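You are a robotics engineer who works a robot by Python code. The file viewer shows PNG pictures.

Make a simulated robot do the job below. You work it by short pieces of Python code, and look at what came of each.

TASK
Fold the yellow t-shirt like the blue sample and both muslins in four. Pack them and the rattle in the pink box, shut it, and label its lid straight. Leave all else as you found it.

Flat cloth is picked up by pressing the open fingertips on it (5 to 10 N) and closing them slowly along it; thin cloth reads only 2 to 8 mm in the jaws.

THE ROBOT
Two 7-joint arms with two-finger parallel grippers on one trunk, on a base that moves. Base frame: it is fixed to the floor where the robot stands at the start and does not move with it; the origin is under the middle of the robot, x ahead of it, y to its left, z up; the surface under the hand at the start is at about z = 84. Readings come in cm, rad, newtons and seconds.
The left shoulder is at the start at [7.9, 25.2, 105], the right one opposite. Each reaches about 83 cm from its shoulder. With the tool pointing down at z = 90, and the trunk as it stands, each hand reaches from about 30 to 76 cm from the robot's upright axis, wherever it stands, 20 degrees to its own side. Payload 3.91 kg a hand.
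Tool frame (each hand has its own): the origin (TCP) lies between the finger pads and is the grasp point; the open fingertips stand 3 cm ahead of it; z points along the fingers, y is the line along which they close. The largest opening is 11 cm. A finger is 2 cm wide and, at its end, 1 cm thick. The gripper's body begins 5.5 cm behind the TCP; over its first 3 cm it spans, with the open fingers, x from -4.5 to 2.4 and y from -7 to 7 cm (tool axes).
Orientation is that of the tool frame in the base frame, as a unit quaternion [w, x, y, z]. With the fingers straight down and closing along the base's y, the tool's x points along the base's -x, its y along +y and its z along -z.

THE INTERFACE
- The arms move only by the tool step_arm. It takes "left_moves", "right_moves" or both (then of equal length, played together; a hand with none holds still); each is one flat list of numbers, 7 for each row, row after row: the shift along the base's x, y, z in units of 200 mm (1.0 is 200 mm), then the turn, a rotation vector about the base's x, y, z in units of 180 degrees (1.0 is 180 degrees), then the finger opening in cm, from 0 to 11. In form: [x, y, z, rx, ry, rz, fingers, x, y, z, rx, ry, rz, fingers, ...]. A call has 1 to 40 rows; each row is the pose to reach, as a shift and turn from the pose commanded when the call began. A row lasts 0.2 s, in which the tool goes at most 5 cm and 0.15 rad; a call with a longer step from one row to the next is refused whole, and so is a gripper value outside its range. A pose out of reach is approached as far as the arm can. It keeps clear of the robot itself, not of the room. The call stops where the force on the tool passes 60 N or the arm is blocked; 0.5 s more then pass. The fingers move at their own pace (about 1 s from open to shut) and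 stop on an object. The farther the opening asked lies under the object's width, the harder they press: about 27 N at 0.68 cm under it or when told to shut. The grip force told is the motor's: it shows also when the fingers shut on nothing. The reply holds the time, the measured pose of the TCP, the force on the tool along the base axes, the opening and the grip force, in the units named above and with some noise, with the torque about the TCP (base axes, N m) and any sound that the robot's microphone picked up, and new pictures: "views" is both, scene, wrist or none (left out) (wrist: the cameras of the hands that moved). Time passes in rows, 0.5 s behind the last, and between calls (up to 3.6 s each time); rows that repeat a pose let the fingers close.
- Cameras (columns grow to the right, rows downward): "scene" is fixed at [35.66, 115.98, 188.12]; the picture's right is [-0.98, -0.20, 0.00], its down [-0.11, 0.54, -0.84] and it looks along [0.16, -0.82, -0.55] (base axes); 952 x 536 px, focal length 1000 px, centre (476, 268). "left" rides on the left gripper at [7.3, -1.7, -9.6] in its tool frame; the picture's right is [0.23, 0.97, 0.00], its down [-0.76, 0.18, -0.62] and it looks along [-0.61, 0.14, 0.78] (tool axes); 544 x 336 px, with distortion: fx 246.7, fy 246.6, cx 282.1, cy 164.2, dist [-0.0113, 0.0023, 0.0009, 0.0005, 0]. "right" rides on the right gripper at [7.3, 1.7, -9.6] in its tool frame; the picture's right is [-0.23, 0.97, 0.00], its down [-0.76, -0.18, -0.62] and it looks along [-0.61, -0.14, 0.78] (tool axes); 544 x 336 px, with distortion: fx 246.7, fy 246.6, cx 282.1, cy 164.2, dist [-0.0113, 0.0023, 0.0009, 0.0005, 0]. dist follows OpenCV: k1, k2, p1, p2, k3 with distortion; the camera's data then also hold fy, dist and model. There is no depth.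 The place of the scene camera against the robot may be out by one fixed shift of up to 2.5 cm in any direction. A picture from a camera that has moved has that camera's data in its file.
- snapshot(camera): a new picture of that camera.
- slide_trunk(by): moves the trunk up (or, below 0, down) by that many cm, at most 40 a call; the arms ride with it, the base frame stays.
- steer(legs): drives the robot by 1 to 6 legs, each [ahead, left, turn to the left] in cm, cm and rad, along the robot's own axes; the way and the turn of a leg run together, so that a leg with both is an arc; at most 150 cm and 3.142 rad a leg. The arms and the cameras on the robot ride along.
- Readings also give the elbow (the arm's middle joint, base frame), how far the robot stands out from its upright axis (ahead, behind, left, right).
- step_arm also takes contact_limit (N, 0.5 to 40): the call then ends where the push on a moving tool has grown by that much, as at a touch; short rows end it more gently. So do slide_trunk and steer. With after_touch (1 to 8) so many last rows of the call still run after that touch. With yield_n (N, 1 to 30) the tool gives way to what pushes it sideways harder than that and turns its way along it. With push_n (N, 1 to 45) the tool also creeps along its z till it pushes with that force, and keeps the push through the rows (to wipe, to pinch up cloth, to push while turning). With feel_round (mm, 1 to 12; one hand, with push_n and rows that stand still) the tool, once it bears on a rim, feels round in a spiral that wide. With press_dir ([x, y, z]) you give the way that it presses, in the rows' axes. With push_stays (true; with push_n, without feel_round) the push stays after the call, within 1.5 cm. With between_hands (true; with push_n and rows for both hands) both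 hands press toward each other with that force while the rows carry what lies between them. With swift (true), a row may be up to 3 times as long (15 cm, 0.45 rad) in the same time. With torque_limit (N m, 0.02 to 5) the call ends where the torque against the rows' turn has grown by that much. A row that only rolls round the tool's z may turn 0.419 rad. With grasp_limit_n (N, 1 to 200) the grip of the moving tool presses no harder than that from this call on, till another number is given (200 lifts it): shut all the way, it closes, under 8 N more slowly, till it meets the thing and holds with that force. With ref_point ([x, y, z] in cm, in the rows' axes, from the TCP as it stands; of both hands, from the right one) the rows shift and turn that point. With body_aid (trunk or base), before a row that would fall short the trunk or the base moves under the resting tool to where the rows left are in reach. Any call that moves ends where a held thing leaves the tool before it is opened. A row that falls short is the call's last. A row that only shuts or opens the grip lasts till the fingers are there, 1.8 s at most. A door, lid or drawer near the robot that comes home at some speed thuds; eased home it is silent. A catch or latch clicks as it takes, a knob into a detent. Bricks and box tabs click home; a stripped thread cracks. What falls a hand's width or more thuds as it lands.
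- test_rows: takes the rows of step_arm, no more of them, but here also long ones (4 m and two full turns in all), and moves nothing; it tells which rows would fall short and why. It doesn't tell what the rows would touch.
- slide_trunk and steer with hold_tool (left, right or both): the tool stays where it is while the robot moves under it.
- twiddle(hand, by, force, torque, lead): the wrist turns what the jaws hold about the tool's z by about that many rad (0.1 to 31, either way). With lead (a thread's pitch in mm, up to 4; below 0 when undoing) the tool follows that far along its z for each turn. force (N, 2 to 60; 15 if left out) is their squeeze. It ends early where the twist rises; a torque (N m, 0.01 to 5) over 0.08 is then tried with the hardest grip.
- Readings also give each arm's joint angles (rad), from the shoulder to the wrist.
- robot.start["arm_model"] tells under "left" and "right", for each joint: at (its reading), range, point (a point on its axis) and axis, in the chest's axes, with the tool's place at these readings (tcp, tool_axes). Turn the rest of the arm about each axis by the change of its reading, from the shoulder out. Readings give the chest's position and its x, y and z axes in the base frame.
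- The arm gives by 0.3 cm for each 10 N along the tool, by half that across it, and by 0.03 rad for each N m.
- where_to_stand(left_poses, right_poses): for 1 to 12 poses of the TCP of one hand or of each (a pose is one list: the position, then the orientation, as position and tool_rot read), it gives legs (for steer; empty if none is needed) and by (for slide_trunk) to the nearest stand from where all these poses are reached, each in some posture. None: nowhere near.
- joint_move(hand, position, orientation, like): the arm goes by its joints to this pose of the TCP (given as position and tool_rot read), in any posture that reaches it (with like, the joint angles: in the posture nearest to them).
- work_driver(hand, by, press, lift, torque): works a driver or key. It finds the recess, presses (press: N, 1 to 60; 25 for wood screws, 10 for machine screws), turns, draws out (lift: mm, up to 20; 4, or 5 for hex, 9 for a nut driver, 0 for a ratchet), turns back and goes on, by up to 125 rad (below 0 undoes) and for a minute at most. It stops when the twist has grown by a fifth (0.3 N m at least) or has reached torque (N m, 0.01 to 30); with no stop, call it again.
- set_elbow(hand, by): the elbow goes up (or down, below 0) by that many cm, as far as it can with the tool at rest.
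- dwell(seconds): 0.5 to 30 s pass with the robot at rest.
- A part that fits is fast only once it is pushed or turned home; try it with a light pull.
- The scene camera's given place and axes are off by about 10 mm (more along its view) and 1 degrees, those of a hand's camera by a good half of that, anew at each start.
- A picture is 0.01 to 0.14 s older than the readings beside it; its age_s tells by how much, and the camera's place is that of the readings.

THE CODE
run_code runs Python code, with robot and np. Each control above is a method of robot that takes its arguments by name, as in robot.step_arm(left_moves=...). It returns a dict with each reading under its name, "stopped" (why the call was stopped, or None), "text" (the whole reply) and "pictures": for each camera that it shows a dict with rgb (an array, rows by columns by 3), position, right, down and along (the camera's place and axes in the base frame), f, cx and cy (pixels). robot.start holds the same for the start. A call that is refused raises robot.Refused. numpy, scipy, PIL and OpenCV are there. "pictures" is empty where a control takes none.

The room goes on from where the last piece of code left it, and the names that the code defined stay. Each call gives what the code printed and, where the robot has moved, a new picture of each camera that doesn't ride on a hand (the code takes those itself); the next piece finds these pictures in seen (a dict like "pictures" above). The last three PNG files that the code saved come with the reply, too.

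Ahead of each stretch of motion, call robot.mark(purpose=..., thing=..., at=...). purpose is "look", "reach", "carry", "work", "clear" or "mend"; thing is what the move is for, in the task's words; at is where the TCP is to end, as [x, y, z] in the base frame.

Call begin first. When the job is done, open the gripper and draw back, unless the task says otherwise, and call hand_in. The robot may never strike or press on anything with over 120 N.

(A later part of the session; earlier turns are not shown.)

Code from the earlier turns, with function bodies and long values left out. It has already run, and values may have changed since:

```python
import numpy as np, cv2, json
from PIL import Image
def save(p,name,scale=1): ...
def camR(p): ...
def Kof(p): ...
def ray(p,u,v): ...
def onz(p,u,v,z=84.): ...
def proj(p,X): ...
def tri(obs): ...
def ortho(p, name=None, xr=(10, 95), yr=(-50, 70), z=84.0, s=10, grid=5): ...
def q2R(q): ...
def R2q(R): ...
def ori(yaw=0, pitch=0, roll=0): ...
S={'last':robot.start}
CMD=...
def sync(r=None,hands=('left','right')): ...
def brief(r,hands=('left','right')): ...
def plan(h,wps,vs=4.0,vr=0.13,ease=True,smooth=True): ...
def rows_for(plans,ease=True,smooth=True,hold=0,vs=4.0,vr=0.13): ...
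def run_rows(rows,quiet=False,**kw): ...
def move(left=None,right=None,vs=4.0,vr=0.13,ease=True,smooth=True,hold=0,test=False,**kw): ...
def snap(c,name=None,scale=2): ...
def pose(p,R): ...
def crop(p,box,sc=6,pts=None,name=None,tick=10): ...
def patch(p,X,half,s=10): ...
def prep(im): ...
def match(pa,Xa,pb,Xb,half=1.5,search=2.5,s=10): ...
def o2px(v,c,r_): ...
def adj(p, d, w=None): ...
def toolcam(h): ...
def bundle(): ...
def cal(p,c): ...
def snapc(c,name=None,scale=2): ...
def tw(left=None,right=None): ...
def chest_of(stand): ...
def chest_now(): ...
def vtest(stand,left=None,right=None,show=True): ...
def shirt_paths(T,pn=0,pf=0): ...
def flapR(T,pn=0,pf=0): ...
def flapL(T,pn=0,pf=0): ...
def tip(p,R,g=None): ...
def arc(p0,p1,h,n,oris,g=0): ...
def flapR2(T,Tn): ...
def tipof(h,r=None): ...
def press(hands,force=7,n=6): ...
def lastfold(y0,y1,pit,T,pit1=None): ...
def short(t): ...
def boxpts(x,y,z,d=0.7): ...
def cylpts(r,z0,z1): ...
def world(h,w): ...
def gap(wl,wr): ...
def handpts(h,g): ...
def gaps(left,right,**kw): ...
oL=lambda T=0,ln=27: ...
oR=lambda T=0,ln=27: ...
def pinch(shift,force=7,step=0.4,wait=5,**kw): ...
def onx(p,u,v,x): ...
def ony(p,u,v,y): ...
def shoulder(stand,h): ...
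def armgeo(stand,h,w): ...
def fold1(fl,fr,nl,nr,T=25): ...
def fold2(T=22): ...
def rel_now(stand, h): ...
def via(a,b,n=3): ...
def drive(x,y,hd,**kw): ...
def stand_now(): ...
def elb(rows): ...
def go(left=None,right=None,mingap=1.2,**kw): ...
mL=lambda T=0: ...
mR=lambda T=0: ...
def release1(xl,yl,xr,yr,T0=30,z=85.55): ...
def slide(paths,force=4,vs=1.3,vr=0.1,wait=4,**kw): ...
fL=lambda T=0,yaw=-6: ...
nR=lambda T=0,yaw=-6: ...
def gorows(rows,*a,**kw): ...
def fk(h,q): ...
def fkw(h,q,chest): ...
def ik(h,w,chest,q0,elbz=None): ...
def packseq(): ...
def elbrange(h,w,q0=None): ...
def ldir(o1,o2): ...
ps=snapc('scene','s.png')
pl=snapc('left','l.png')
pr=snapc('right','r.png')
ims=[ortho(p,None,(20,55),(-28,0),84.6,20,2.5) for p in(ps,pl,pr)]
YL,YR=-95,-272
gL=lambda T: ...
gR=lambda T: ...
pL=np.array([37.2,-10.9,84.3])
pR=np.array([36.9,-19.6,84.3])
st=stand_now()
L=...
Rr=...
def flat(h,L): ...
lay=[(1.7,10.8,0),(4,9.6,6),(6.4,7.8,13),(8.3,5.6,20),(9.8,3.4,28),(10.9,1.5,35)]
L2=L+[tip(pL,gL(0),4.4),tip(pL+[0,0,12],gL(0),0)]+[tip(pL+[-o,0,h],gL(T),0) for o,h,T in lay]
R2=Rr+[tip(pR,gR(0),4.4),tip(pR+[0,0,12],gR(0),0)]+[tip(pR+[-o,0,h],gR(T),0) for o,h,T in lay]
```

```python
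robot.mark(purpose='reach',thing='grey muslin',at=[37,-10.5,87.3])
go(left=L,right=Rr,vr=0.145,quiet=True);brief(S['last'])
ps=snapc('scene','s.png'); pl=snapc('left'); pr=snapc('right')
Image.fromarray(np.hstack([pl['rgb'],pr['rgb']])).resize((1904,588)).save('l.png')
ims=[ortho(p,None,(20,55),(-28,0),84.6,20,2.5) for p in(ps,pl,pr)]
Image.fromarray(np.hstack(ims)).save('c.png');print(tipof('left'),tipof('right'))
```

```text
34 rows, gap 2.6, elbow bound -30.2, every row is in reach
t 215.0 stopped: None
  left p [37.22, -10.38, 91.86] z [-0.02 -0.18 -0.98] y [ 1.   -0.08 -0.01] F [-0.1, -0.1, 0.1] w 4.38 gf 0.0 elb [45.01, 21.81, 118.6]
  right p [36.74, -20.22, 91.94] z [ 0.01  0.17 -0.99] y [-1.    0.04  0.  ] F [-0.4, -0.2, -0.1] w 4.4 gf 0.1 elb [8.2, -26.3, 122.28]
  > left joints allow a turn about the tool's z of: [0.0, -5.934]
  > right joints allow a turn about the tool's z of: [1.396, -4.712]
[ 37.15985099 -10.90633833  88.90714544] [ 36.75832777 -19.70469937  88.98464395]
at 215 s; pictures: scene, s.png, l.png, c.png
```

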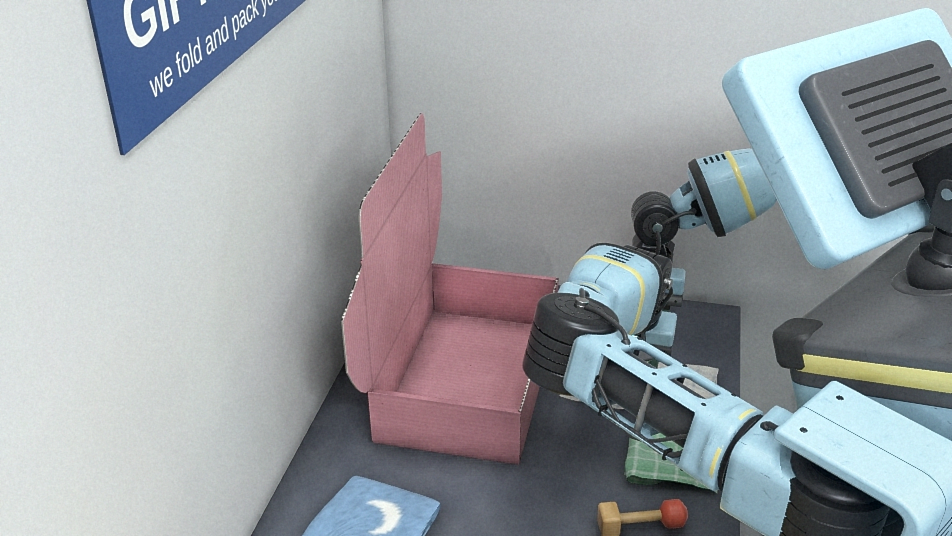

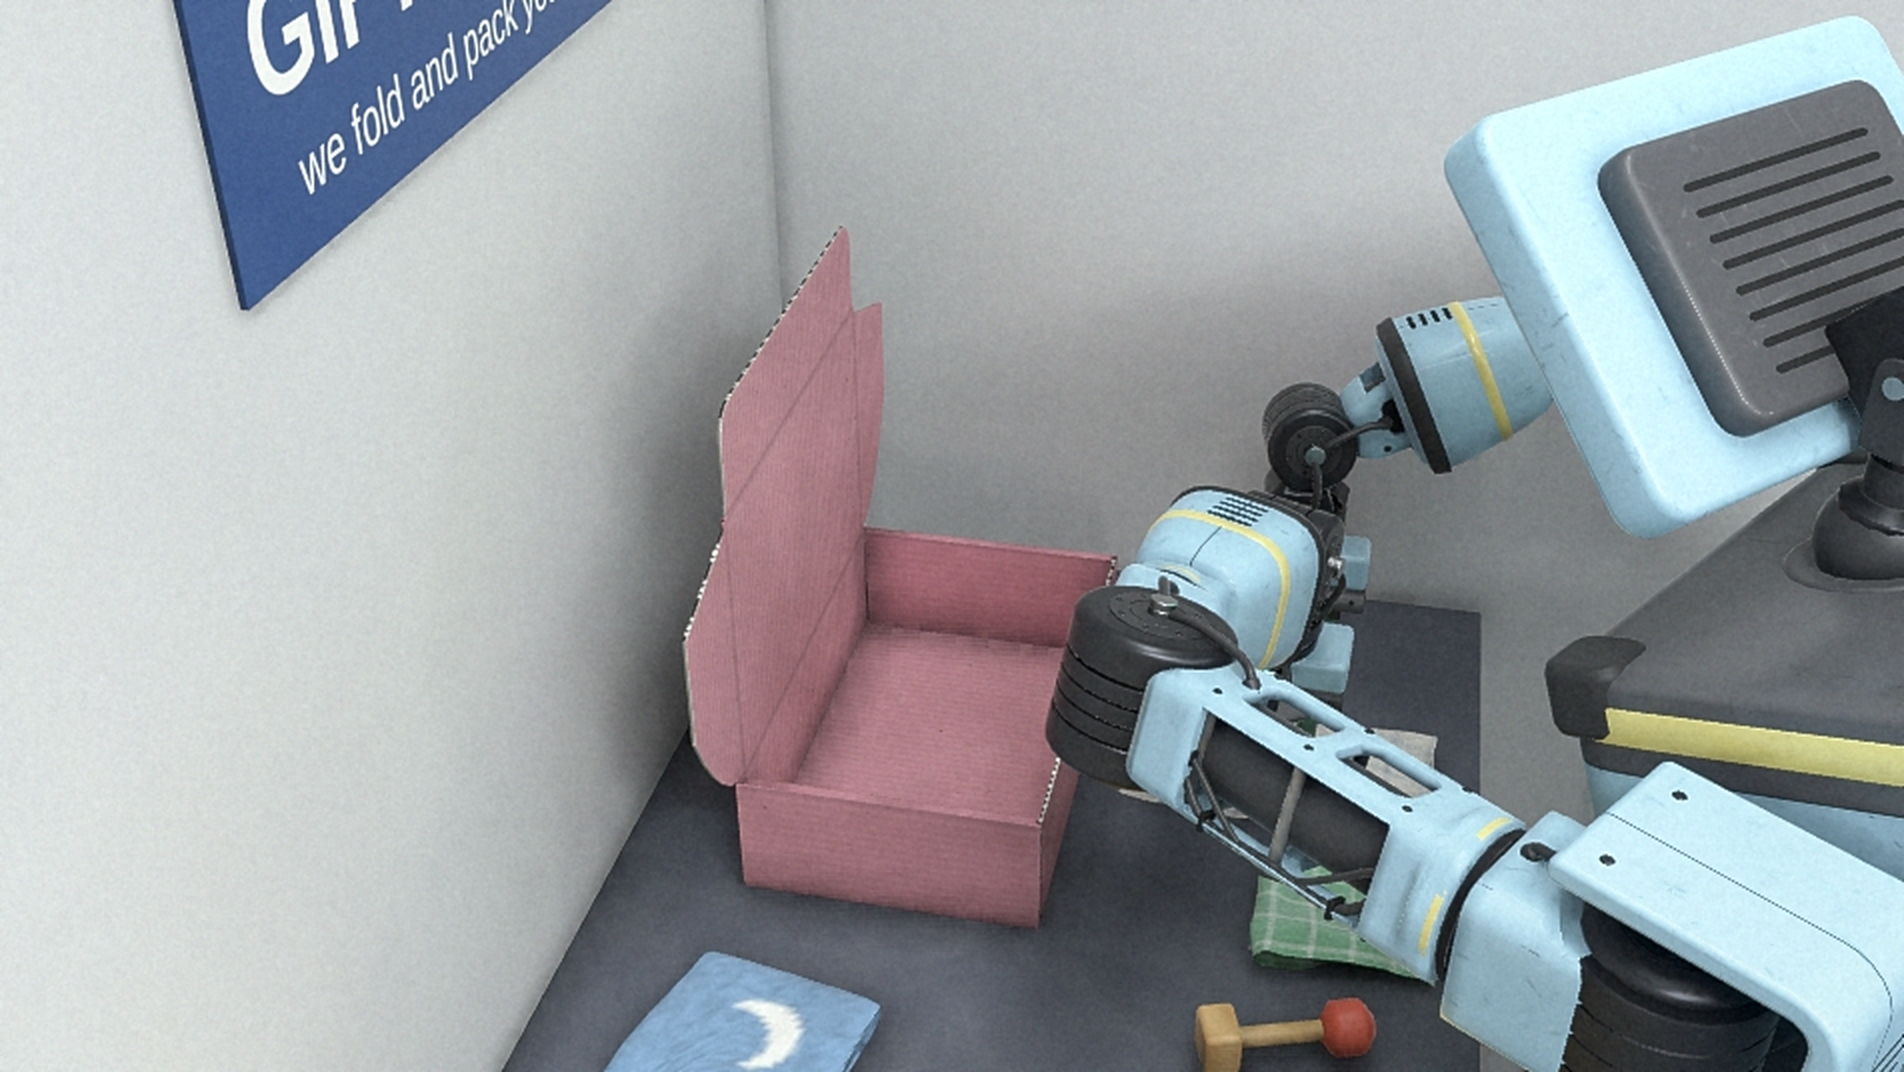

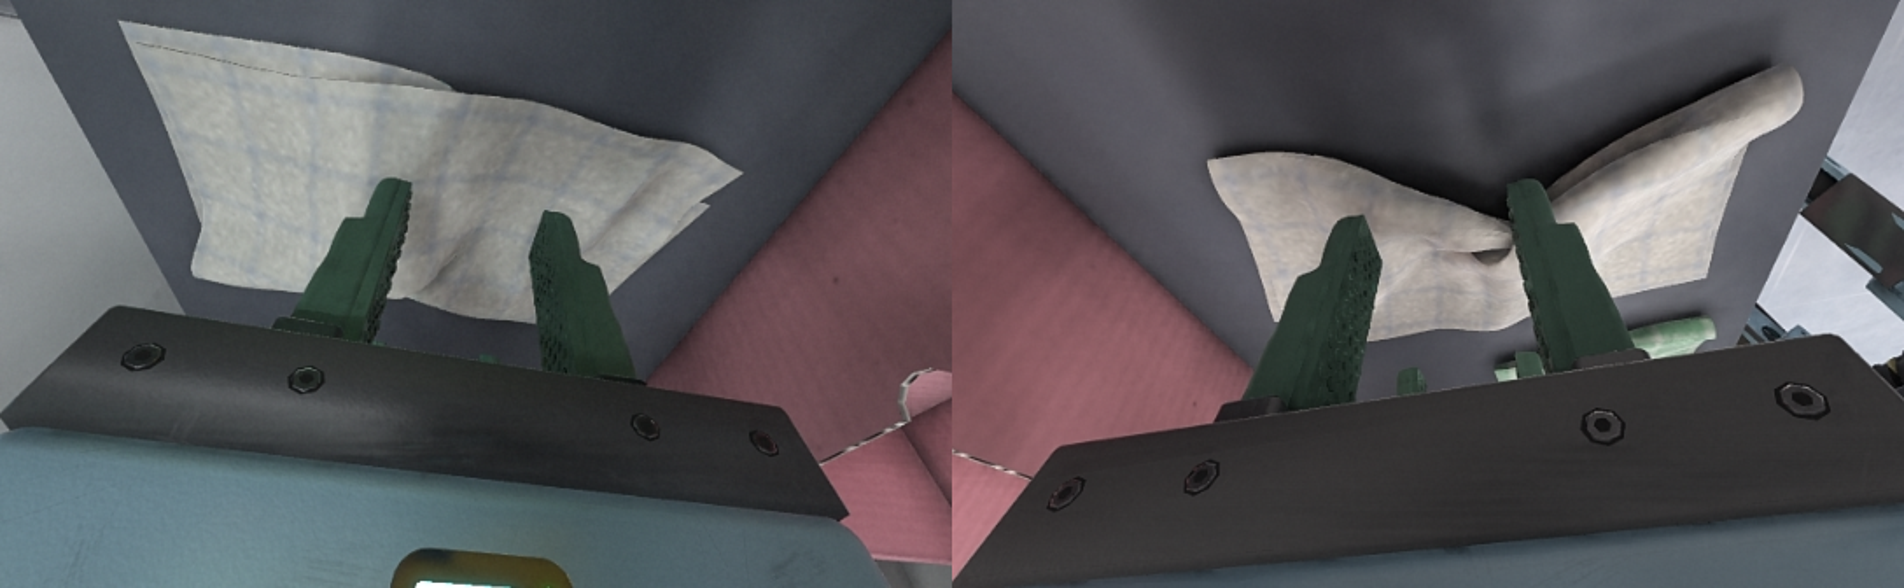

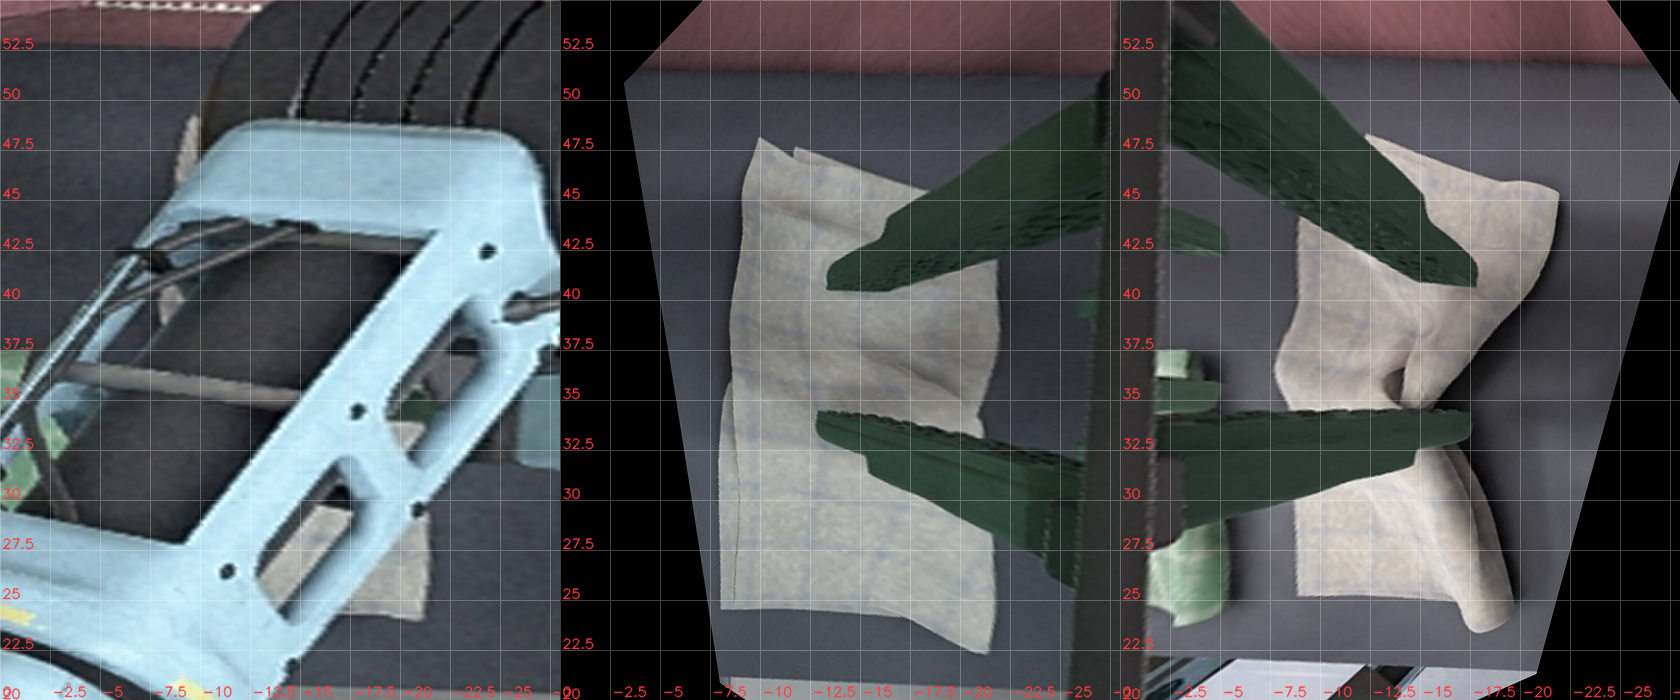

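```python
crop(pl,(50,0,440,200),4,name='l.png');crop(pr,(130,20,500,220),4,name='r.png')
print('near end',tri([(pl,110,157),(pr,484,52)]))
print('kink',tri([(pl,231,170),(pr,320,140)]))
print('far end',tri([(pl,345,190),(pr,146,92)]))
print(pl['position'],pr['position'])
```

```text
near end (array([ 24.13854945, -19.2302014 ,  86.01376419]), [array([ 5. , -1.3]), array([8. , 0.9])])
kink (array([ 34.66994271, -17.05384304,  87.74705335]), [array([-0.4, -0.1]), array([-0.5,  0.1])])
far end (array([ 45.95002066, -21.77258819,  84.48002238]), [array([-3.4, -2.4]), array([-5.9,  2.9])])
[ 36.99272911  -1.30978024 100.40476902] [ 34.59894061 -28.3040202   99.71536178]
at 215 s; pictures: l.png, r.png
```

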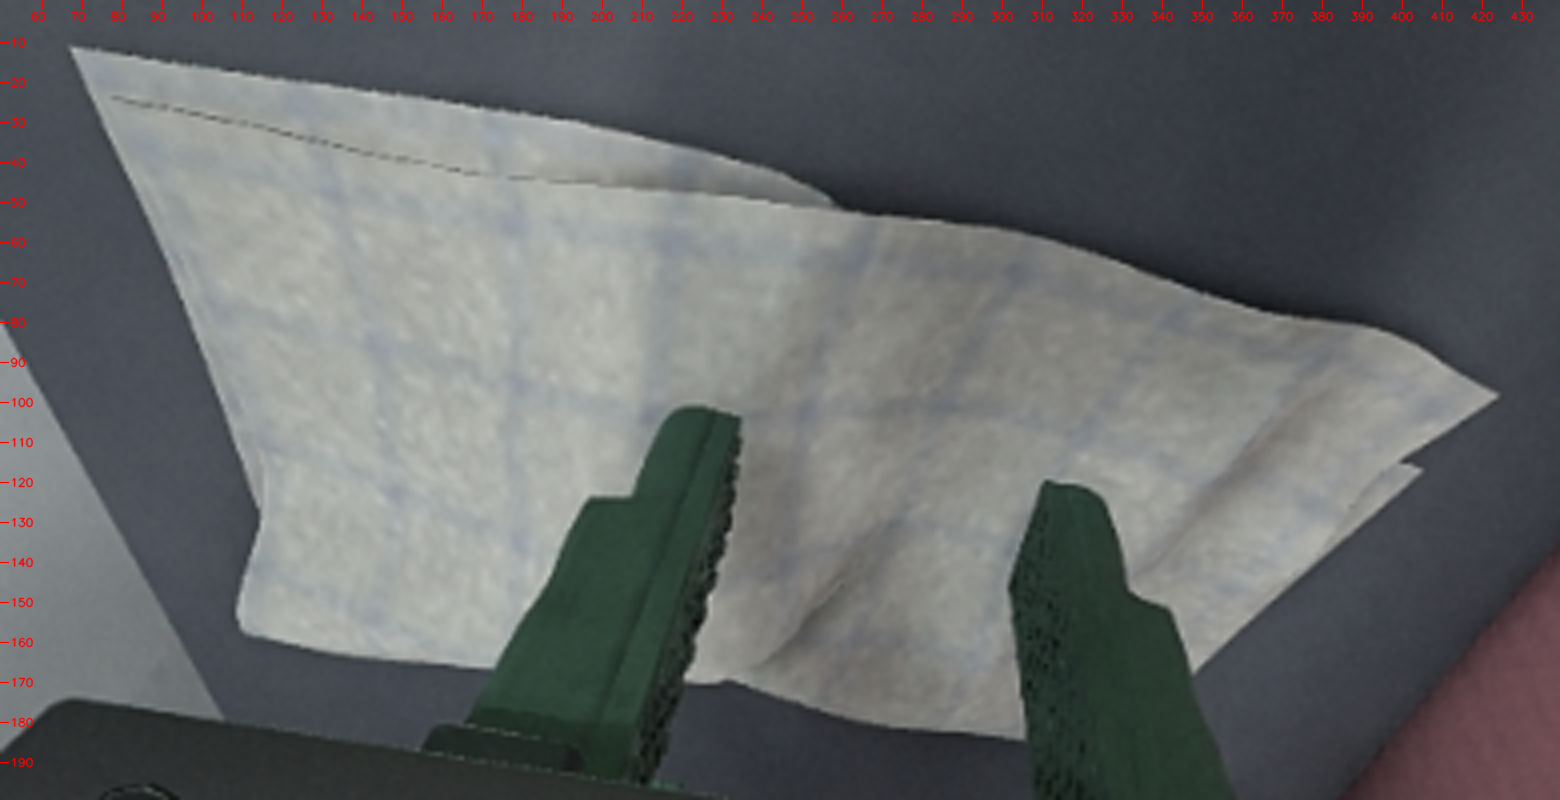

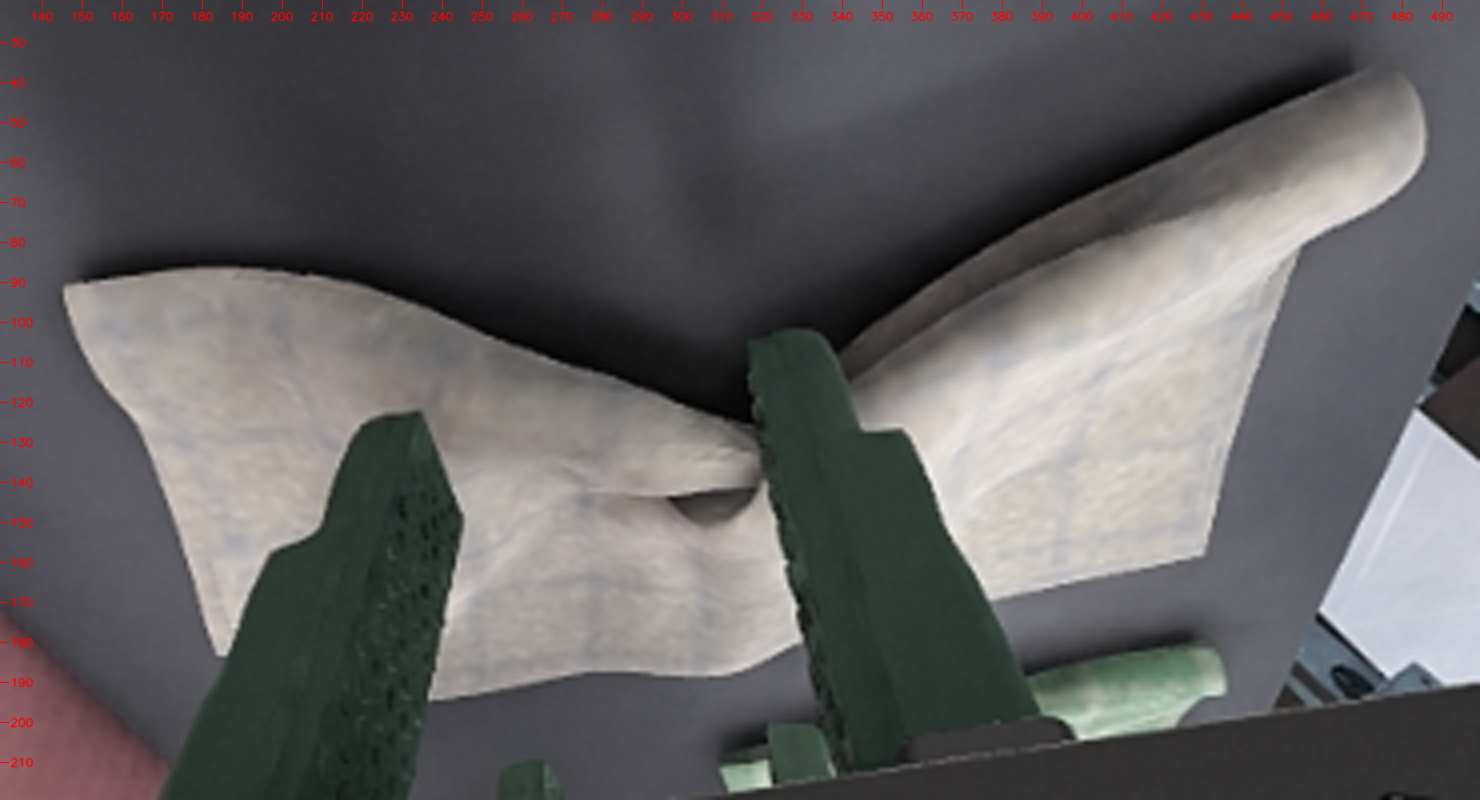

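```python
PP=14
gL=lambda T:ori(-95,PP,T)
gR=lambda T:ori(-274,PP,-T)
pL=np.array([36.5,-10.5,84.3]);pR=np.array([35.9,-17.1,84.3])
L=[tip(pL+[0,0,3.2],gL(0),4.4),tip(pL+[0,0,0.9],gL(0),4.4)]
Rr=[tip(pR+[0,0.0,4.3],gR(0),4.4),tip(pR+[0,0,0.9],gR(0),4.4)]
robot.mark(purpose='reach',thing='grey muslin',at=[36.5,-9.8,87.4])
go(left=L,right=Rr,vs=1.5,quiet=True);brief(S['last'])
pl=snapc('left'); pr=snapc('right')
crop(pl,(50,0,490,200),4,name='l.png');crop(pr,(80,0,520,200),4,name='r.png');
```

```text
6 rows, gap 2.4, elbow bound -28.4, every row is in reach
t 216.7 stopped: None
  left p [36.61, -9.73, 87.77] z [-0.02 -0.24 -0.97] y [ 1.   -0.08 -0.  ] F [-0.3, -0.3, 0.2] w 4.38 gf 0.1 elb [45.61, 22.8, 116.29]
  right p [35.75, -17.82, 87.8] z [ 0.01  0.24 -0.97] y [-1.    0.06  0.01] F [-0.3, 0.0, 0.0] w 4.4 gf 0.0 elb [8.2, -26.51, 119.79]
  > left joints allow a turn about the tool's z of: [0.175, -6.283]
  > right joints allow a turn about the tool's z of: [1.396, -4.712]
at 217 s; pictures: scene, l.png, r.png
```

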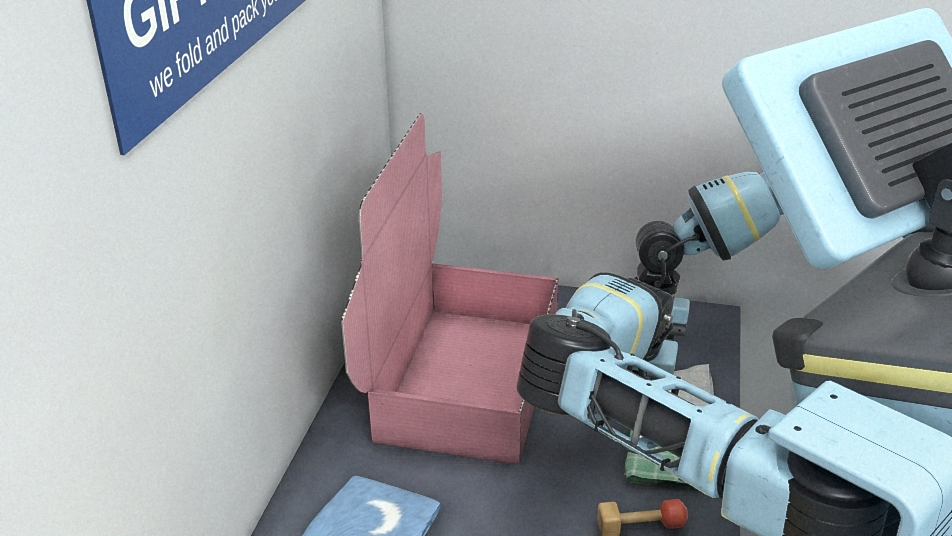

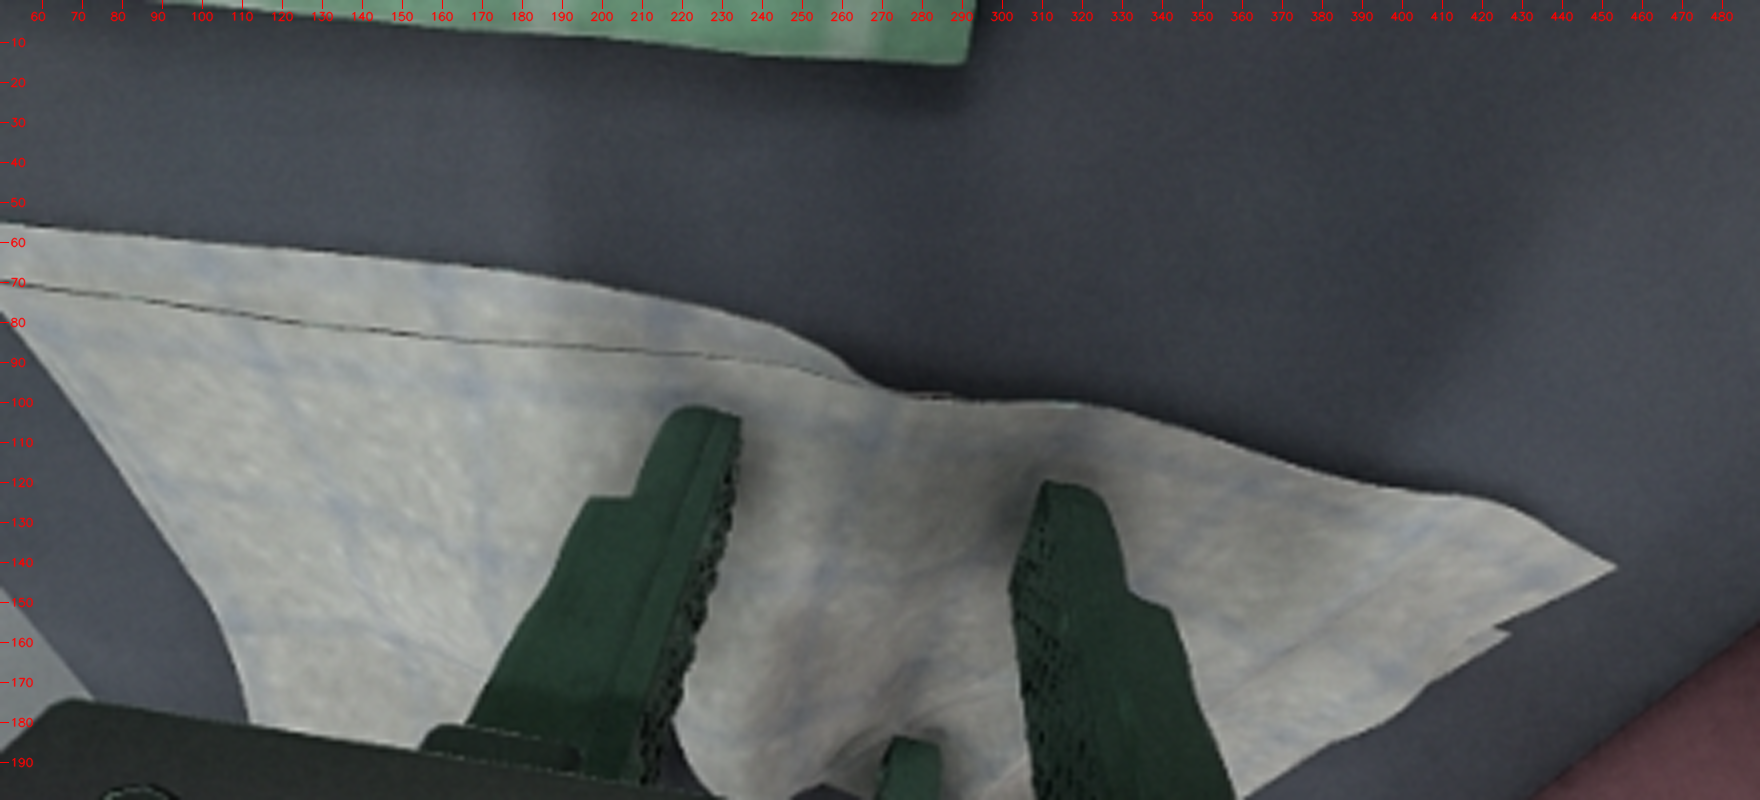

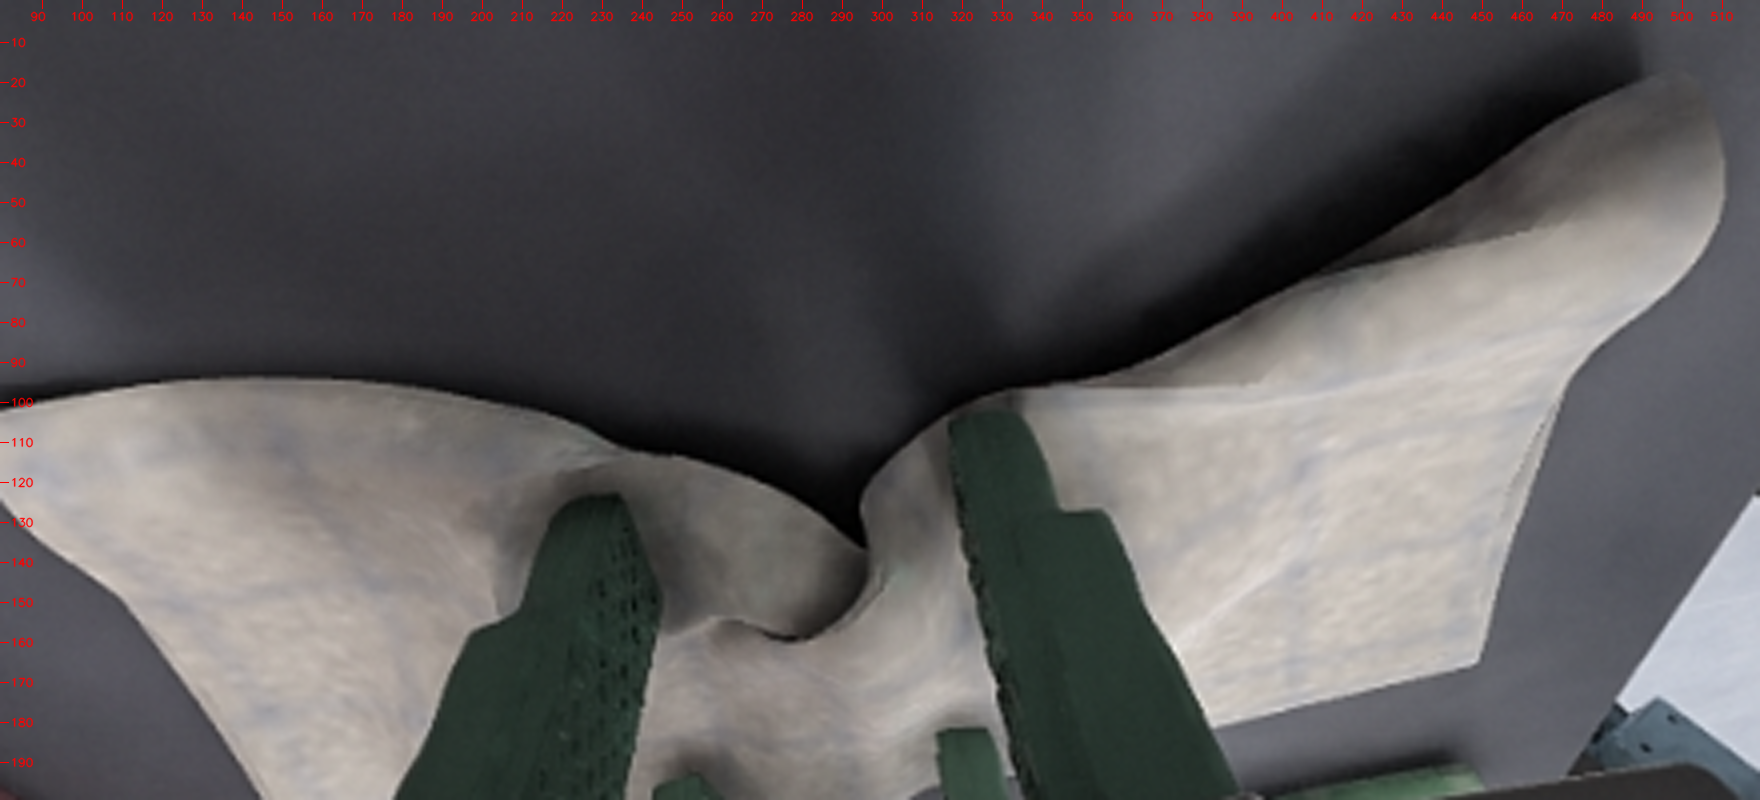

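```python
robot.mark(purpose='work',thing='grey muslin',at=[36.5,-9.8,87.3])
r=pinch({'left':0,'right':0},force=7,press_dir=[0,0,-1])
pl=snapc('left'); pr=snapc('right')
crop(pl,(50,0,490,200),4,name='l.png');crop(pr,(80,0,520,200),4,name='r.png');
```

```text
t 221.4 stopped: None
  left p [36.56, -9.8, 87.51] z [-0.02 -0.25 -0.97] y [ 1.   -0.09  0.01] F [0.0, -0.1, 7.1] w 0.9 gf 18.0 elb [45.51, 22.59, 116.21]
  right p [35.82, -17.82, 87.52] z [ 0.02  0.24 -0.97] y [-1.    0.07 -0.  ] F [0.2, 0.1, 7.3] w 0.28 gf 27.1 elb [8.09, -26.58, 119.61]
  > left joints allow a turn about the tool's z of: [0.175, -6.283]
  > right joints allow a turn about the tool's z of: [1.396, -4.712]
left tip [ 36.51 -10.54  84.6 ]
right tip [ 35.88 -17.1   84.61]
at 221 s; pictures: scene, l.png, r.png
```

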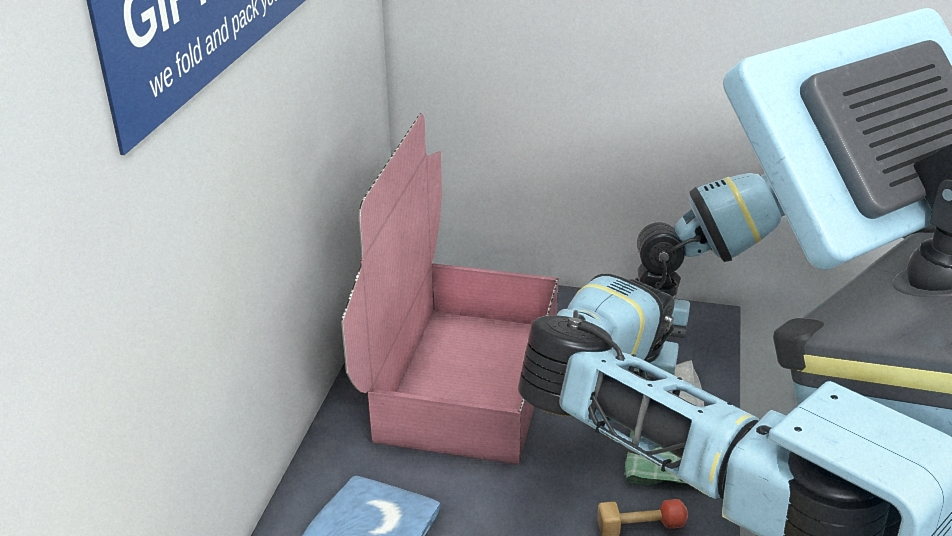

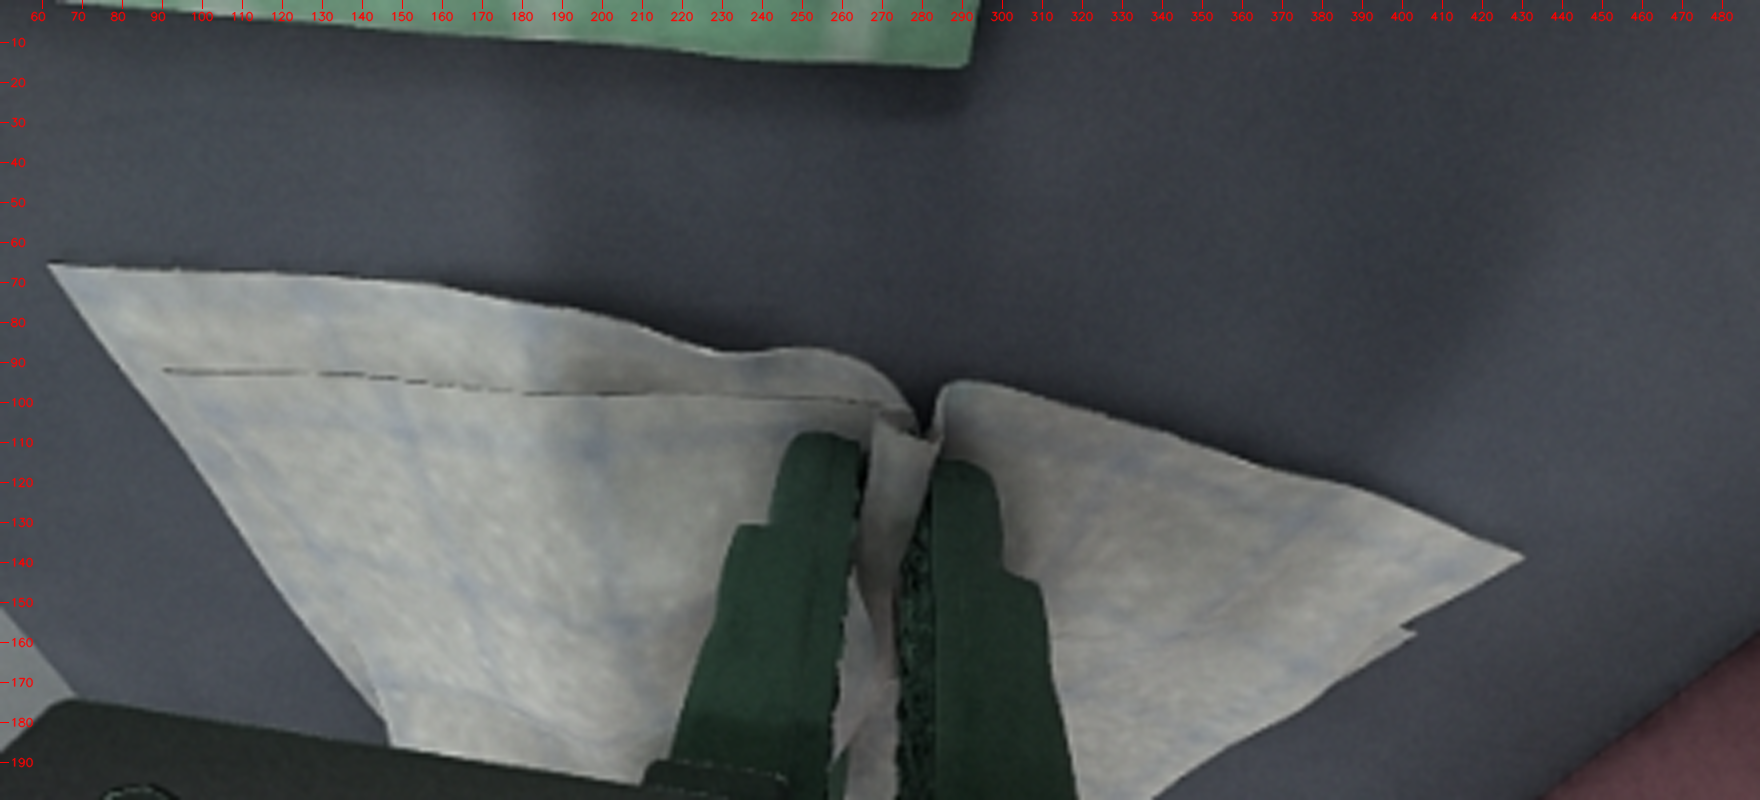

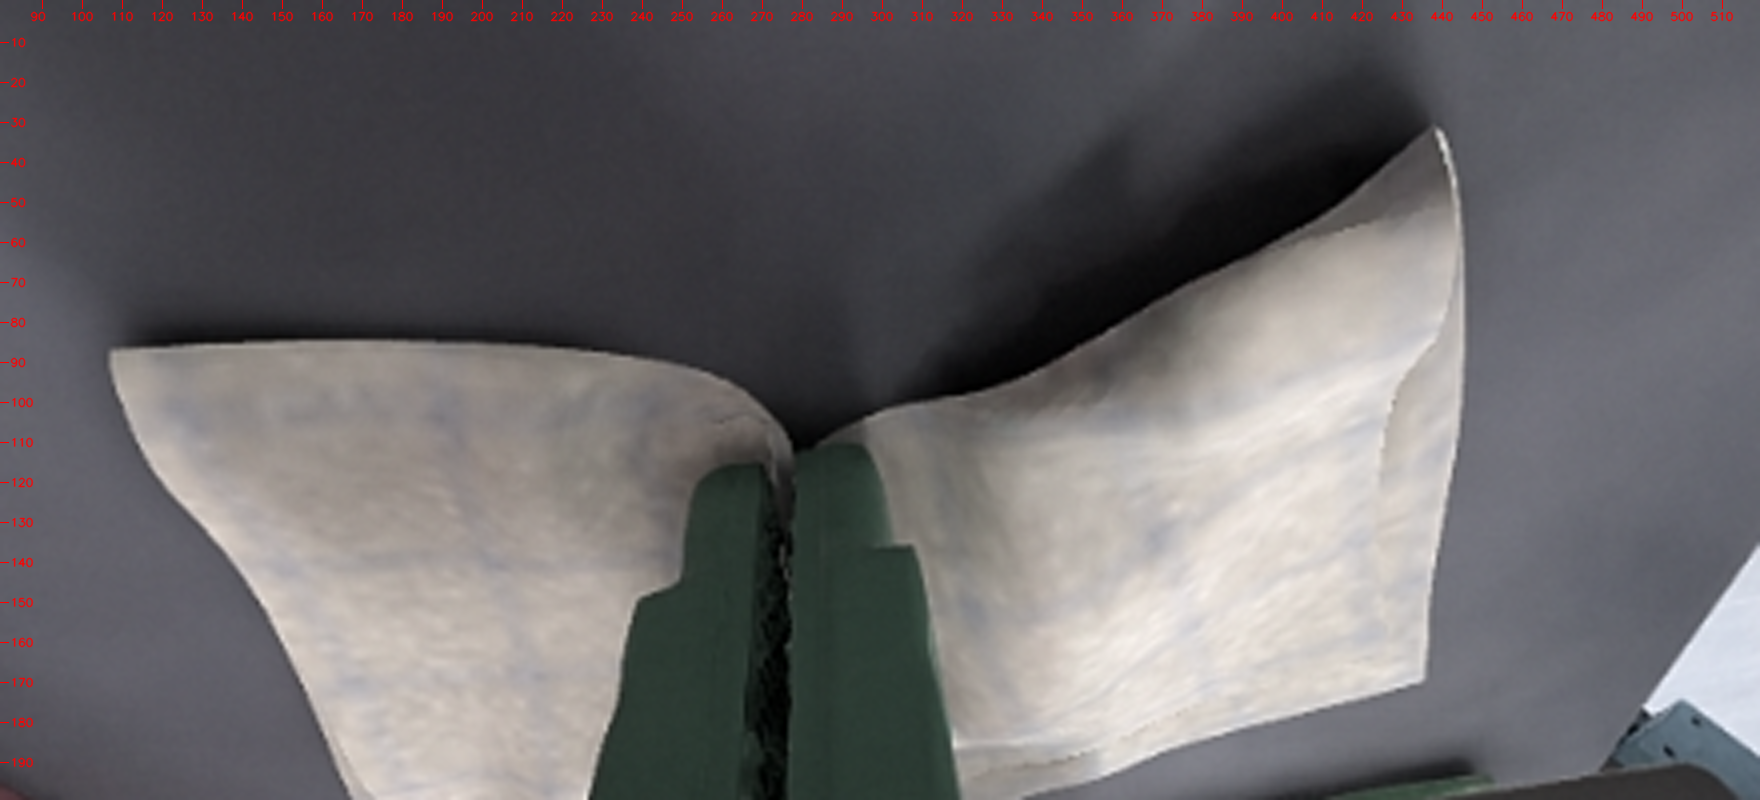

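```python
tl,tr=tipof('left'),tipof('right')
c=CMD['left'];d=CMD['right']
r=run_rows({'left':[(c['p'],c['R'],0.)]*2},quiet=True);brief(r)
if r['left_width']<0.6:
    robot.mark(purpose='work',thing='grey muslin',at=[36.5,-9.8,99.5])
    go(left=[tip(pL+[0,0,3],gL(0),0),tip(pL+[0,0,12.2],gL(0),0)],right=[tip(pR+[0,-0.3,3],gR(0),0),tip(pR+[0,-0.6,12.2],gR(0),0)],vs=1.6,quiet=True);brief(S['last'])
ps=snapc('scene','s.png');pl=snapc('left'); pr=snapc('right')
crop(pl,(120,0,430,200),4,name='l.png');crop(pr,(120,0,430,200),4,name='r.png');
```

```text
t 221.9 stopped: None
  left p [36.56, -9.8, 87.51] z [-0.02 -0.25 -0.97] y [ 1.   -0.09  0.01] F [0.1, 0.1, 7.2] w 0.9 gf 18.2 elb [45.51, 22.59, 116.21]
  right p [35.82, -17.82, 87.52] z [ 0.02  0.24 -0.97] y [-1.    0.07 -0.  ] F [0.3, 0.3, 7.5] w 0.28 gf 26.8 elb [8.09, -26.58, 119.61]
  > left joints allow a turn about the tool's z of: [0.175, -6.283]
at 222 s; pictures: scene, s.png, l.png, r.png
```

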